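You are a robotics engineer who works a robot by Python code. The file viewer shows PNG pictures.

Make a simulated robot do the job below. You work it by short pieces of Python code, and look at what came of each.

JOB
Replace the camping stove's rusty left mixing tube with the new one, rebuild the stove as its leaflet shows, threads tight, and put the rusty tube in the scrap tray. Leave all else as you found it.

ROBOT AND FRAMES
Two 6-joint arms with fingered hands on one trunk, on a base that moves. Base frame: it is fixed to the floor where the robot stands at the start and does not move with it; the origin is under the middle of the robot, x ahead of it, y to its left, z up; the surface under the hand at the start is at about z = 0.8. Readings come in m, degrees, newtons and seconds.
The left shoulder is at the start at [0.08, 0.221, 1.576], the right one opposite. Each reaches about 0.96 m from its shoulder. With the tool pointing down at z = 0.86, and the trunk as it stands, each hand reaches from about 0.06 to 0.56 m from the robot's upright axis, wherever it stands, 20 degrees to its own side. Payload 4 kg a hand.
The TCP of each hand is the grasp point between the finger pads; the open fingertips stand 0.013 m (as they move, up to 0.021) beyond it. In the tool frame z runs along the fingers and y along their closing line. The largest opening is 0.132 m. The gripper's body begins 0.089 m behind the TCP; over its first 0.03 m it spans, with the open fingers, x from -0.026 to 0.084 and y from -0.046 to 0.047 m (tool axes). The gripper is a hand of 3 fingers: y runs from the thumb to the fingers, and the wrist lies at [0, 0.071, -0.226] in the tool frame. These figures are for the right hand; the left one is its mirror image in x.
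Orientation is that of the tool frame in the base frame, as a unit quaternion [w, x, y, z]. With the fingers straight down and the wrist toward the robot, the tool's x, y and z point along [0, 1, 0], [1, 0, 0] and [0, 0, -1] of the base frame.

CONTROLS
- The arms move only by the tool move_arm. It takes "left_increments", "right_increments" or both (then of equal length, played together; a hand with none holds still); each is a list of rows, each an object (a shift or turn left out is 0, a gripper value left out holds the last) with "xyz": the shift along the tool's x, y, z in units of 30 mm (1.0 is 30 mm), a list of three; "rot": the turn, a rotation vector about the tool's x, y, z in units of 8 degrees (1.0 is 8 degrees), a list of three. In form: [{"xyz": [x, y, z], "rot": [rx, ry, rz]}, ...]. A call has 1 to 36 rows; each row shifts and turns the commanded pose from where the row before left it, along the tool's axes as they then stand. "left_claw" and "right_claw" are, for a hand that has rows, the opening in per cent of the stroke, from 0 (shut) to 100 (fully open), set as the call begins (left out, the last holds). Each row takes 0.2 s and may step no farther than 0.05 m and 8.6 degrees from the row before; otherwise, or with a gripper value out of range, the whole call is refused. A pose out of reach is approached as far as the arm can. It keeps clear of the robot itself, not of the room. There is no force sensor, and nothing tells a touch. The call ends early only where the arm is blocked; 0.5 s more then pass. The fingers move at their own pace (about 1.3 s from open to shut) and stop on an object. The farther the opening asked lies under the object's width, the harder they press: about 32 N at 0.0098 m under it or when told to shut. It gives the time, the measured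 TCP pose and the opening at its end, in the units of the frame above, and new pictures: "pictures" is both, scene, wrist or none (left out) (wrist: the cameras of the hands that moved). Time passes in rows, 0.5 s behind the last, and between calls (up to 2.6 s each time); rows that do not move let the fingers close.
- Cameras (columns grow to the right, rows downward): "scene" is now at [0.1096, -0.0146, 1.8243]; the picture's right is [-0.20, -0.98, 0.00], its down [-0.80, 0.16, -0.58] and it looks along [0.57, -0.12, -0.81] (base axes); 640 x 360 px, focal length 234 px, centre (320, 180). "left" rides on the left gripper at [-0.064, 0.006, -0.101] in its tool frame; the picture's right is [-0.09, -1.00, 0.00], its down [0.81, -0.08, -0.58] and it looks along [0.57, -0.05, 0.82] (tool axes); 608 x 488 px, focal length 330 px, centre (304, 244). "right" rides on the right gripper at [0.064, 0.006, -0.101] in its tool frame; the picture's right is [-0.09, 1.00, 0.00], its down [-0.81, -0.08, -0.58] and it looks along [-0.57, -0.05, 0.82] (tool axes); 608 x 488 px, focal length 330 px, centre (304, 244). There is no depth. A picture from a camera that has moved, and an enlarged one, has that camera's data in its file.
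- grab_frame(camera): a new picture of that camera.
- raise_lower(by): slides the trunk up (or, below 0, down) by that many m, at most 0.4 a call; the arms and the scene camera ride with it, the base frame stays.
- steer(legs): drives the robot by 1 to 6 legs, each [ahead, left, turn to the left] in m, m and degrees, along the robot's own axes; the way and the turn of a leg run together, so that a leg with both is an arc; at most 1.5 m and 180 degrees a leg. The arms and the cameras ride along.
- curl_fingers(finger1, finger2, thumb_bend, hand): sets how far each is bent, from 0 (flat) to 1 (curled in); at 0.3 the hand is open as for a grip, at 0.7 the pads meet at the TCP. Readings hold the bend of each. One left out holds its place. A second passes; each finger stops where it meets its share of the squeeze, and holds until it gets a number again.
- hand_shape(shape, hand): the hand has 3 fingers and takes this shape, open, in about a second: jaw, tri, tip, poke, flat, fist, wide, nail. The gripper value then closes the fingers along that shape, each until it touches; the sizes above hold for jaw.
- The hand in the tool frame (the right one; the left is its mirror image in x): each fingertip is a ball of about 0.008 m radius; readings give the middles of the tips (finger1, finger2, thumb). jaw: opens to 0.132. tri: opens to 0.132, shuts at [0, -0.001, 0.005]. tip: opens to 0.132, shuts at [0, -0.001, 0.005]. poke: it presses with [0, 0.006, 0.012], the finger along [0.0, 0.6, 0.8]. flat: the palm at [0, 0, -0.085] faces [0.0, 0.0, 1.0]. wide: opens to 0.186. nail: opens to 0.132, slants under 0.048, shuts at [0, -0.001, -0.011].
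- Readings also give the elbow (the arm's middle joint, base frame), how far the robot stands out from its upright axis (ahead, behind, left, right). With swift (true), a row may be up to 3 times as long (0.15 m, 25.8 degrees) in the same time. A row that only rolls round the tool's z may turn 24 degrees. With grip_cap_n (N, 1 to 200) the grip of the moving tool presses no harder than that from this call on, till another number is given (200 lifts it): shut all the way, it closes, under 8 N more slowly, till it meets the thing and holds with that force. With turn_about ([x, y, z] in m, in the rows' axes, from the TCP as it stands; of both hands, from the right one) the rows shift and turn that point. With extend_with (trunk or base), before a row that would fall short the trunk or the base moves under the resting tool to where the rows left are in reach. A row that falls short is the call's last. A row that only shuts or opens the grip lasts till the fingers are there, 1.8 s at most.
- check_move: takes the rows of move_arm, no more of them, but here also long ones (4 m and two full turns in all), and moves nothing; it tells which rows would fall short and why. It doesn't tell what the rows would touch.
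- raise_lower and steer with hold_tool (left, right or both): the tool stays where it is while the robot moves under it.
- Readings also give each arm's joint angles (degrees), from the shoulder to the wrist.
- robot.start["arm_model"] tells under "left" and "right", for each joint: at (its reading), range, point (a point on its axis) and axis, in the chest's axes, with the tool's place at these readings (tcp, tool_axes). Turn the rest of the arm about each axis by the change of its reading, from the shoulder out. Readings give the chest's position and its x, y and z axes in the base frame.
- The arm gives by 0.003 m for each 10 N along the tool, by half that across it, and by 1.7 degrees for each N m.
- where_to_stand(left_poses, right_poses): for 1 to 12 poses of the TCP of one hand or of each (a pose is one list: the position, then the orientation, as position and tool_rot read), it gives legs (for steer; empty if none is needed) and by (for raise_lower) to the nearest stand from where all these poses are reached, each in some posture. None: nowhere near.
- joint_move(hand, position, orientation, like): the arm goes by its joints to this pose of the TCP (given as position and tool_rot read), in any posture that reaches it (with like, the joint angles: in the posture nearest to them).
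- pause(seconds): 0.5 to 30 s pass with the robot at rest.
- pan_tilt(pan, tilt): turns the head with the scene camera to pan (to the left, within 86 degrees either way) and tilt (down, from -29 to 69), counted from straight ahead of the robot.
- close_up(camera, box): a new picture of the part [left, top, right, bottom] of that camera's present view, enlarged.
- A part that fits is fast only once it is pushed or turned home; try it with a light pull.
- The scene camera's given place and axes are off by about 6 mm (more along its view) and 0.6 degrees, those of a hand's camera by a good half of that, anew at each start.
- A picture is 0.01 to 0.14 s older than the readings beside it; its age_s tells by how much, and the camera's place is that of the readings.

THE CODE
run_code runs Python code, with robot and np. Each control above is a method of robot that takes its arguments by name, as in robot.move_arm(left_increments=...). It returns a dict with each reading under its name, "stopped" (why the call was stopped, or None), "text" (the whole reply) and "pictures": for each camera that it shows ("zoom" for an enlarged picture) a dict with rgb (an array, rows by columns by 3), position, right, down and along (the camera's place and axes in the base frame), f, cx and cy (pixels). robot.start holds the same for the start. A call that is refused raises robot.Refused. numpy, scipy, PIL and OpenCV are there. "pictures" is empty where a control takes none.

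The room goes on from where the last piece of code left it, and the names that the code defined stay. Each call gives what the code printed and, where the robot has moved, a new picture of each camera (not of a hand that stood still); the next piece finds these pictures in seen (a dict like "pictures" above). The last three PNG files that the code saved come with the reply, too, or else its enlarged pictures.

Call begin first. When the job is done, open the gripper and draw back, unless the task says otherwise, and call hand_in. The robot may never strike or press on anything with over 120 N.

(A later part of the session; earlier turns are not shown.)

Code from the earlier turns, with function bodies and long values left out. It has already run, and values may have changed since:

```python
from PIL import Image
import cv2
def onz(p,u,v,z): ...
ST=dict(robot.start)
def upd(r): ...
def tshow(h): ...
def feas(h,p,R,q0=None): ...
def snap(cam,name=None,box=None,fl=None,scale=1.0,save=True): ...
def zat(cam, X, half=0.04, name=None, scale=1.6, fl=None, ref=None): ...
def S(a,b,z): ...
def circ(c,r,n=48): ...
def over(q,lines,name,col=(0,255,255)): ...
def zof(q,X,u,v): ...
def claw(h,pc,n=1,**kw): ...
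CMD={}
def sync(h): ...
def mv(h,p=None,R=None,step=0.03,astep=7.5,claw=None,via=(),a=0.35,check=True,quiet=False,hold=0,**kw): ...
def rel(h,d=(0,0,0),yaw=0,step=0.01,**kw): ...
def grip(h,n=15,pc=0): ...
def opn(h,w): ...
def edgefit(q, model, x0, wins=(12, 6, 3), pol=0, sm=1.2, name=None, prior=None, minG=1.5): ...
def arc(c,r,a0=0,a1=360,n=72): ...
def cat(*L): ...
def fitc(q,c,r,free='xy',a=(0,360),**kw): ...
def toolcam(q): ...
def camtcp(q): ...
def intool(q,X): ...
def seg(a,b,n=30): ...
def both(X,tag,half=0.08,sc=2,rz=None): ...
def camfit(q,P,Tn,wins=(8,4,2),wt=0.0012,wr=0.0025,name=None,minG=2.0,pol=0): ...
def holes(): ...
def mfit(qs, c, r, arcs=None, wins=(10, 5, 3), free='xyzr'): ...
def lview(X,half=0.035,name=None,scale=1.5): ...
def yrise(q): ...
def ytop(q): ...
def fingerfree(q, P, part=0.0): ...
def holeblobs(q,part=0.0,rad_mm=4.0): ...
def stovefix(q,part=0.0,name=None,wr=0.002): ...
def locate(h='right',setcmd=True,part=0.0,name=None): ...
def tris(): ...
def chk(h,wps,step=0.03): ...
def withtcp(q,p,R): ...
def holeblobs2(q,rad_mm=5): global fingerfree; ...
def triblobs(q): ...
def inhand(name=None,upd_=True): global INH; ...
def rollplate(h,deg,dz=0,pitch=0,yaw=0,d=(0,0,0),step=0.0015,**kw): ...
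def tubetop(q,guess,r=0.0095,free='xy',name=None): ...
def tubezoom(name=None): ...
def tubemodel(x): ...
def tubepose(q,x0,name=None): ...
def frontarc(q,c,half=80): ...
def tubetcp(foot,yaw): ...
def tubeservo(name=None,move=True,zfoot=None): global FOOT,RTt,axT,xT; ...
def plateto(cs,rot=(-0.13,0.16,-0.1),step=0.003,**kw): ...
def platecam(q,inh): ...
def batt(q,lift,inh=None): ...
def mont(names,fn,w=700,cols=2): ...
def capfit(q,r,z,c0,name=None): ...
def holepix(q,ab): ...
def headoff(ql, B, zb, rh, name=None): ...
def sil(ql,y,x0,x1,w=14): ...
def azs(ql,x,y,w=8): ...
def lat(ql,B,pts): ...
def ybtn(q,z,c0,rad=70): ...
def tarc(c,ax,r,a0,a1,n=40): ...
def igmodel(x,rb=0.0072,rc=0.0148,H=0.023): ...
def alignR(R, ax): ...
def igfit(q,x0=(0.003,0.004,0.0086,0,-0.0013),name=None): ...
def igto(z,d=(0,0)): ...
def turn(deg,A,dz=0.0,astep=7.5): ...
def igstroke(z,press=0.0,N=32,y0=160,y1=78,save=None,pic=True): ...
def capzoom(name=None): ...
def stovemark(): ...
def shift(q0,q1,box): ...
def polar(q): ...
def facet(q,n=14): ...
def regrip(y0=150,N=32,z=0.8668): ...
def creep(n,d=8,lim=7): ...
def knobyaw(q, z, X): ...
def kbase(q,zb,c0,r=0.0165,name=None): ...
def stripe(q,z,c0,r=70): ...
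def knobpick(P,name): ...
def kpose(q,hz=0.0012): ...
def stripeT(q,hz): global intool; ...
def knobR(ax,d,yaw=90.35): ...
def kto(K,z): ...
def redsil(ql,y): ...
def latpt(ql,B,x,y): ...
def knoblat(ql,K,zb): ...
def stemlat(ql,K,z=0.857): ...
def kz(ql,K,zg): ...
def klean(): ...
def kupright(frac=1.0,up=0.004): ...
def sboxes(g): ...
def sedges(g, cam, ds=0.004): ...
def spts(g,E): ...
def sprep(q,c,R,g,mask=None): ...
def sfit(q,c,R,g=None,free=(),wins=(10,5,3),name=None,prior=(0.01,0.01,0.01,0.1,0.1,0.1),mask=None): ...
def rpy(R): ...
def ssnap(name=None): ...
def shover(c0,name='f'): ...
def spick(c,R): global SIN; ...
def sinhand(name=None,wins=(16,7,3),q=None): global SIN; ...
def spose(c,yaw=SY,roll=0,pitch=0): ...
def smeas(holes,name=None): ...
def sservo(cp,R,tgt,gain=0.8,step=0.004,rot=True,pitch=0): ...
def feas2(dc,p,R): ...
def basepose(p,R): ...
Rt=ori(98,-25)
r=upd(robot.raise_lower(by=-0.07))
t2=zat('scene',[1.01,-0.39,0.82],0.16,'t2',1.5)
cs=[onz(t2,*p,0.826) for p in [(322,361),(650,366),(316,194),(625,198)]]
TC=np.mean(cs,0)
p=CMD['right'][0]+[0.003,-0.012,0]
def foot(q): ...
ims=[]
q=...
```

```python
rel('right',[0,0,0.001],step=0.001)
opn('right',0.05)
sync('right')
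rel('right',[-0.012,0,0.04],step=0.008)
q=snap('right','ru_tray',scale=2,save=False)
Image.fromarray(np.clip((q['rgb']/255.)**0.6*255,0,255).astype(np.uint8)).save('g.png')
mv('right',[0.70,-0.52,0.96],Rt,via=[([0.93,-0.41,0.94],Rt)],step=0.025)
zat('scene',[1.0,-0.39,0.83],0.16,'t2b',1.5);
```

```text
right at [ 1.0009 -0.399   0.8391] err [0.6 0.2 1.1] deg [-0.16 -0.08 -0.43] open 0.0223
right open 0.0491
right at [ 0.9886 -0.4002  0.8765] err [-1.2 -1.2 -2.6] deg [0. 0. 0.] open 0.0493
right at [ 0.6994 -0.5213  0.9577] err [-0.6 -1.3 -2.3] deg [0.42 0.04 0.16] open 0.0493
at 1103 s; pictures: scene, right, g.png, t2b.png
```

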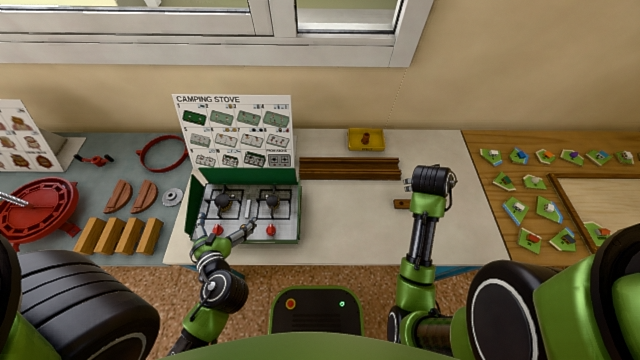

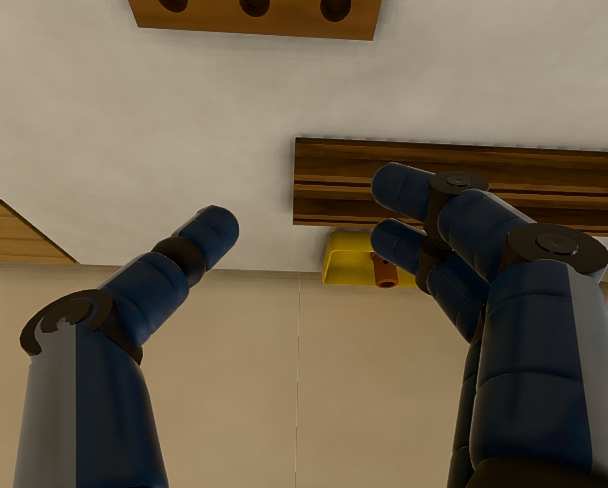

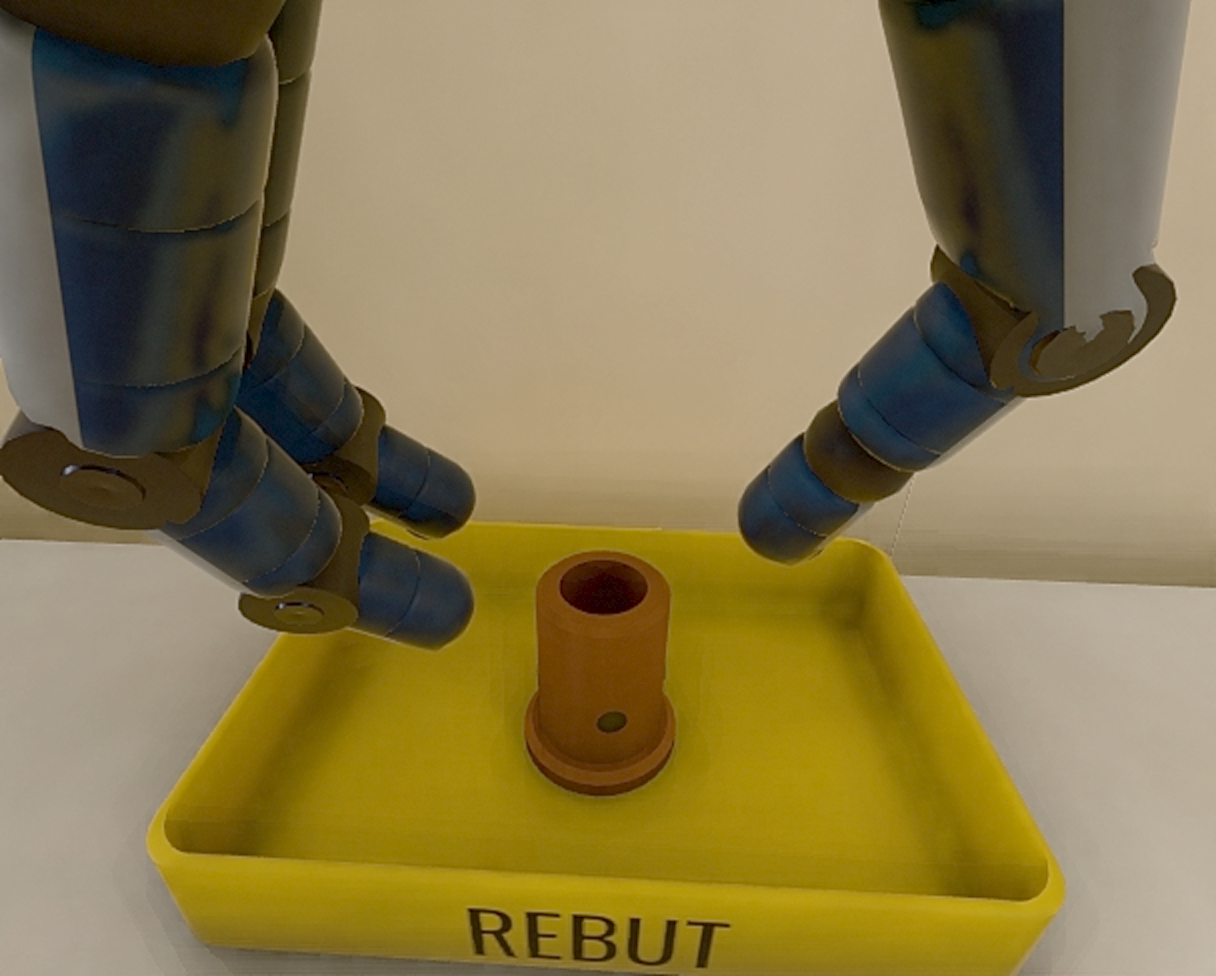

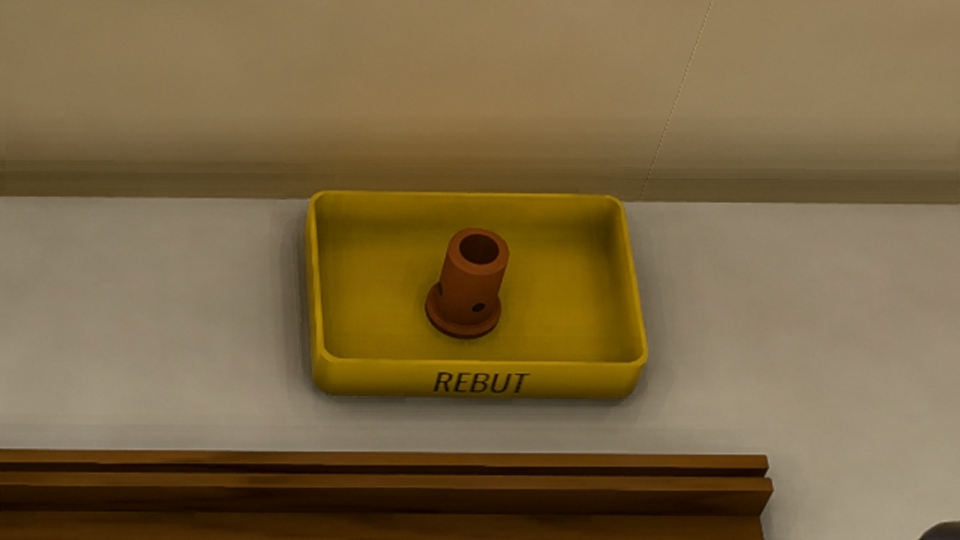

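```python
r=upd(robot.raise_lower(by=0.15)); print(r['stopped'])
claw('right',100)
r=upd(robot.steer(legs=[[-0.2,0,0]])); print(r['stopped'],ST['robot x, y, heading'])
r=upd(robot.pause(seconds=2))
sync('right');sync('left'); tshow('right'); tshow('left')
zat('scene',S(0,0,0.87),0.26,'end_stove',2)
e=snap('scene','end_all',scale=2,save=False)
s0=cv2.resize(np.array(robot.start['pictures']['scene']['rgb']).astype(np.uint8),(1280,720),interpolation=cv2.INTER_CUBIC)
Image.fromarray(np.vstack([s0[100:620],e['rgb'][100:620]])).save('cmp.png')
zat('scene',S(0.25,0.02,0.95),0.25,'leaf',2);
```

```text
None
None [0.0523, -0.1747, 10.5]
right [ 0.5016 -0.5201  1.1084] yaw 97.62 z [ 0.4258  0.0067 -0.9048] open 0.1313 q [10.0, -8.3, 0.0, 128.5, -33.7, -83.7, -106.3]
left [0.362  0.0757 1.1348] yaw -95.43 z [ 0.8497 -0.0028 -0.5272] open 0.132 q [-28.1, -51.8, 0.0, 141.3, -71.0, -70.4, -34.4]
at 1110 s; pictures: scene, right, left, end_stove.png, cmp.png, leaf.png
```

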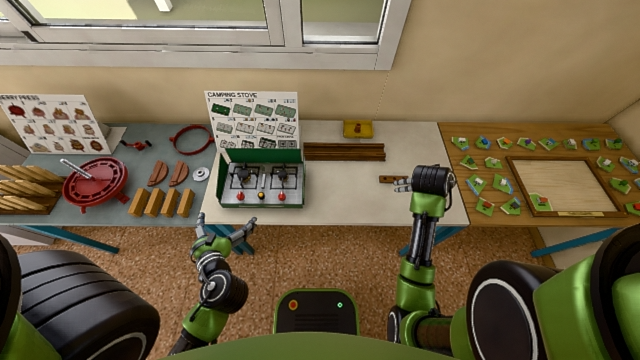

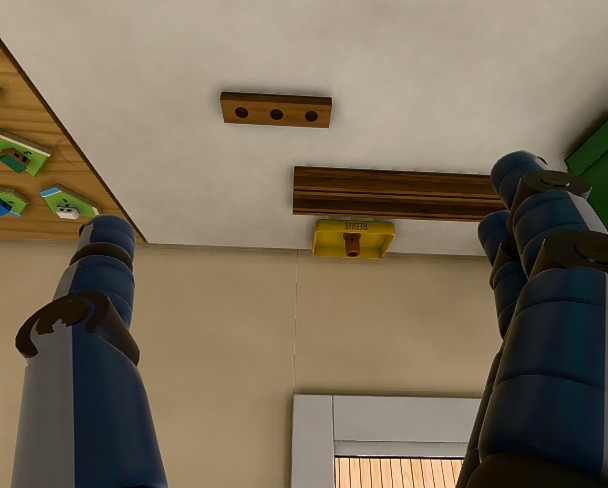

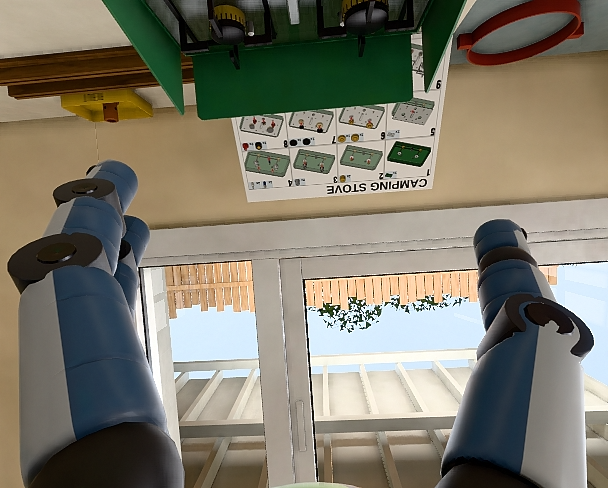

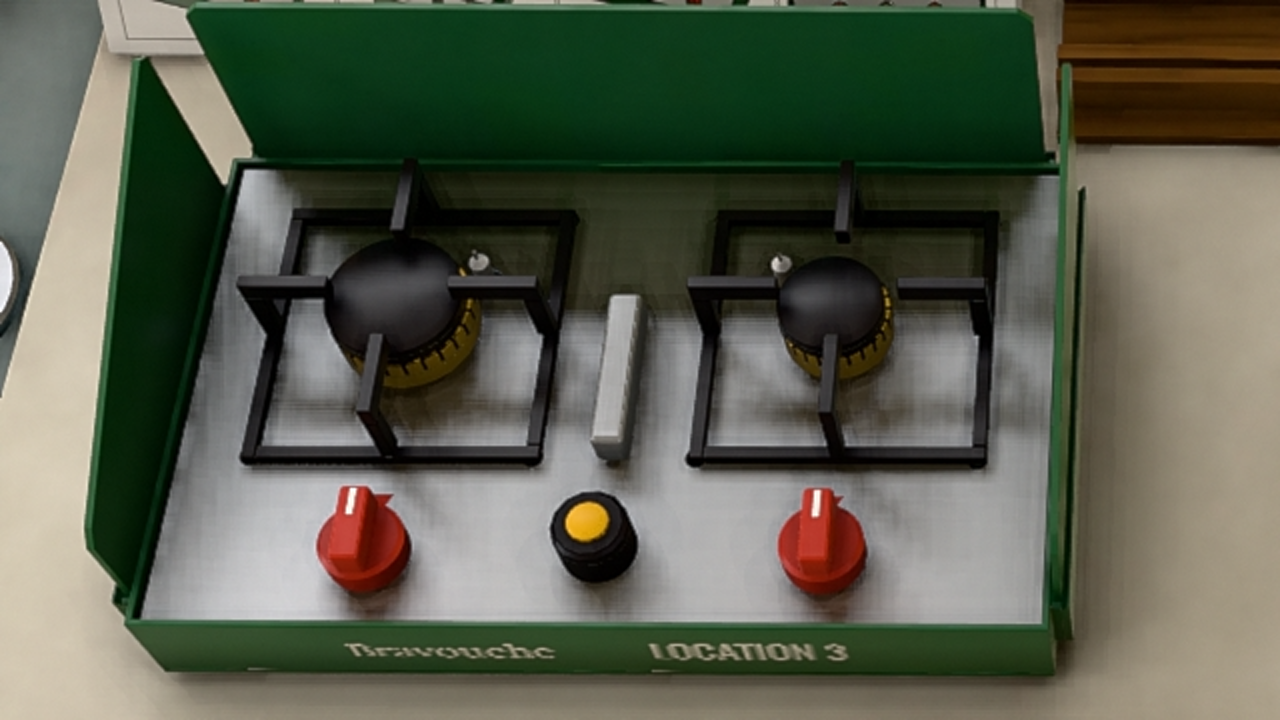

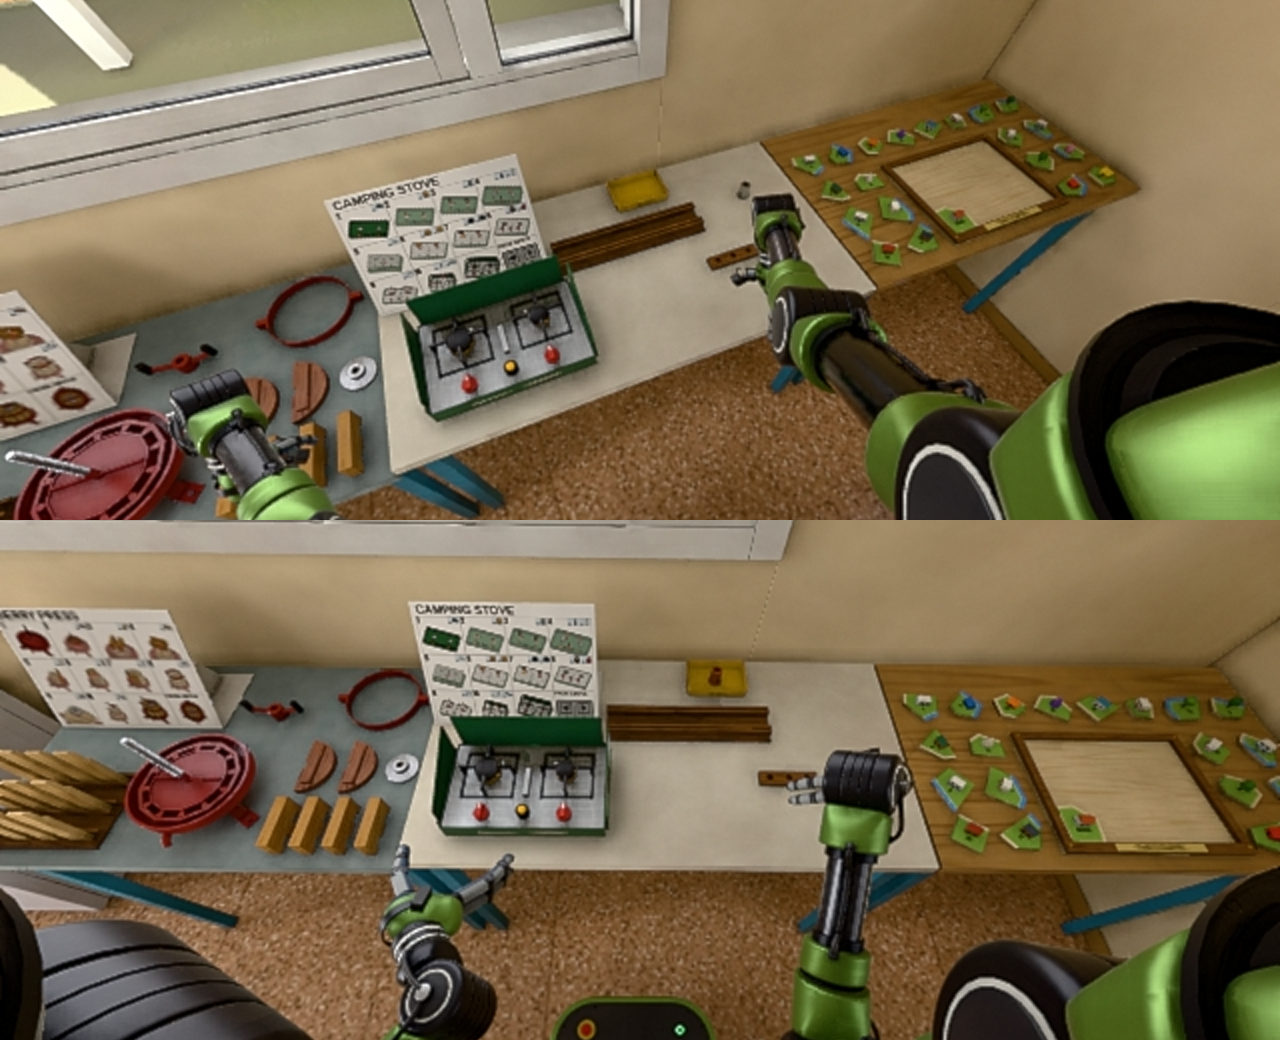

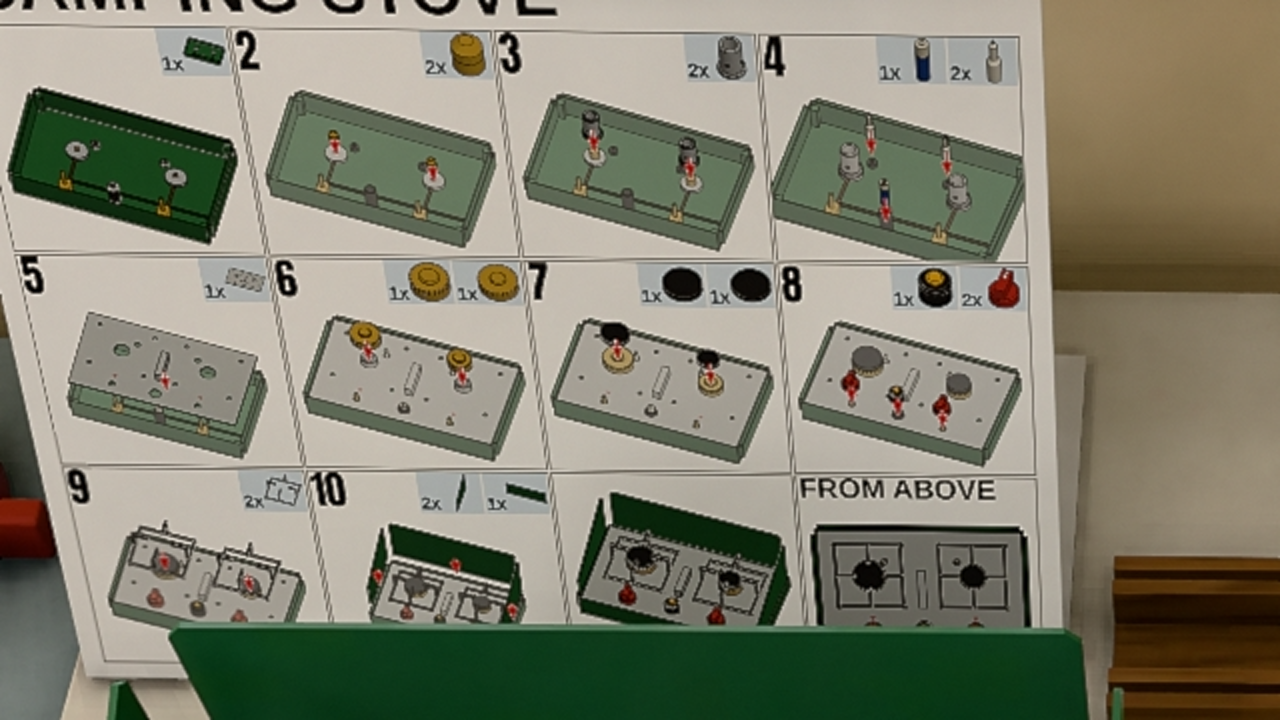

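```python
from PIL import Image
r = robot.grab_frame(camera="scene")
p = r["pictures"]["scene"]
Image.fromarray(np.asarray(p["rgb"]).astype("uint8")).resize((1280,720), Image.LANCZOS).save("final_scene.png")
print(r["text"][:1500])
```

```text
taken
at 1110 s; pictures: final_scene.png
```

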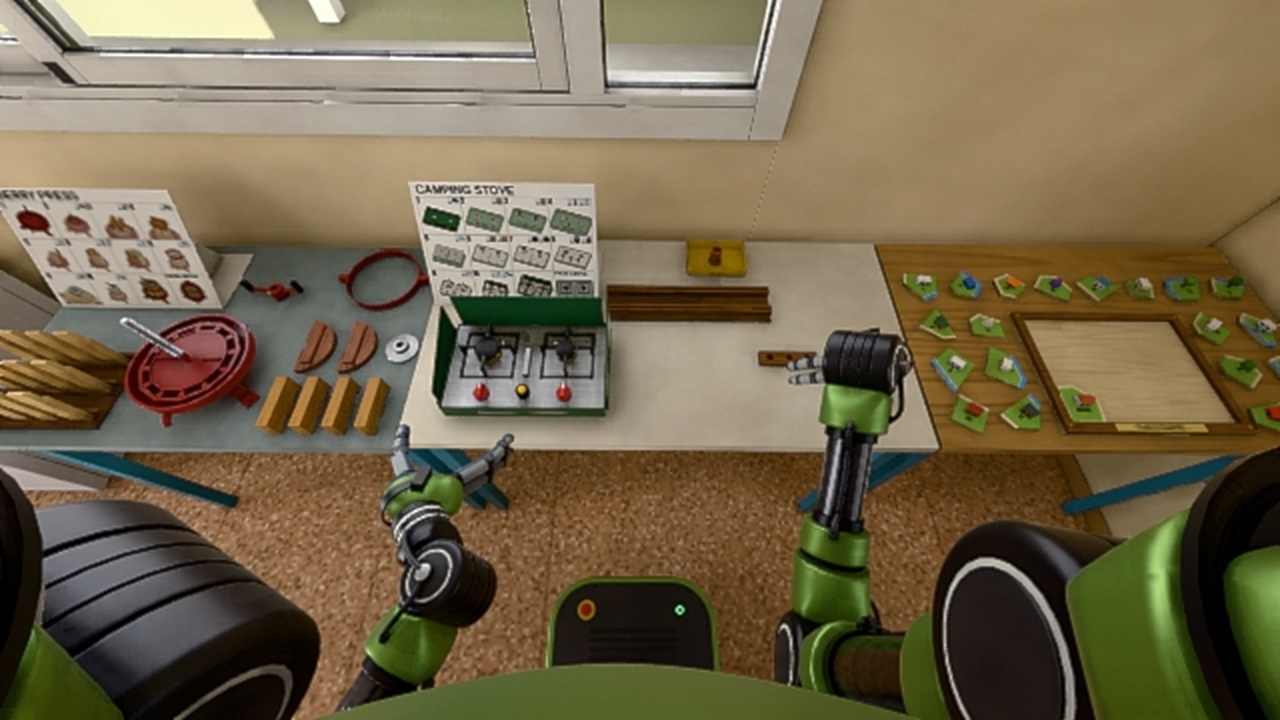

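Request:
hand_in()

```text
Handed in.
```

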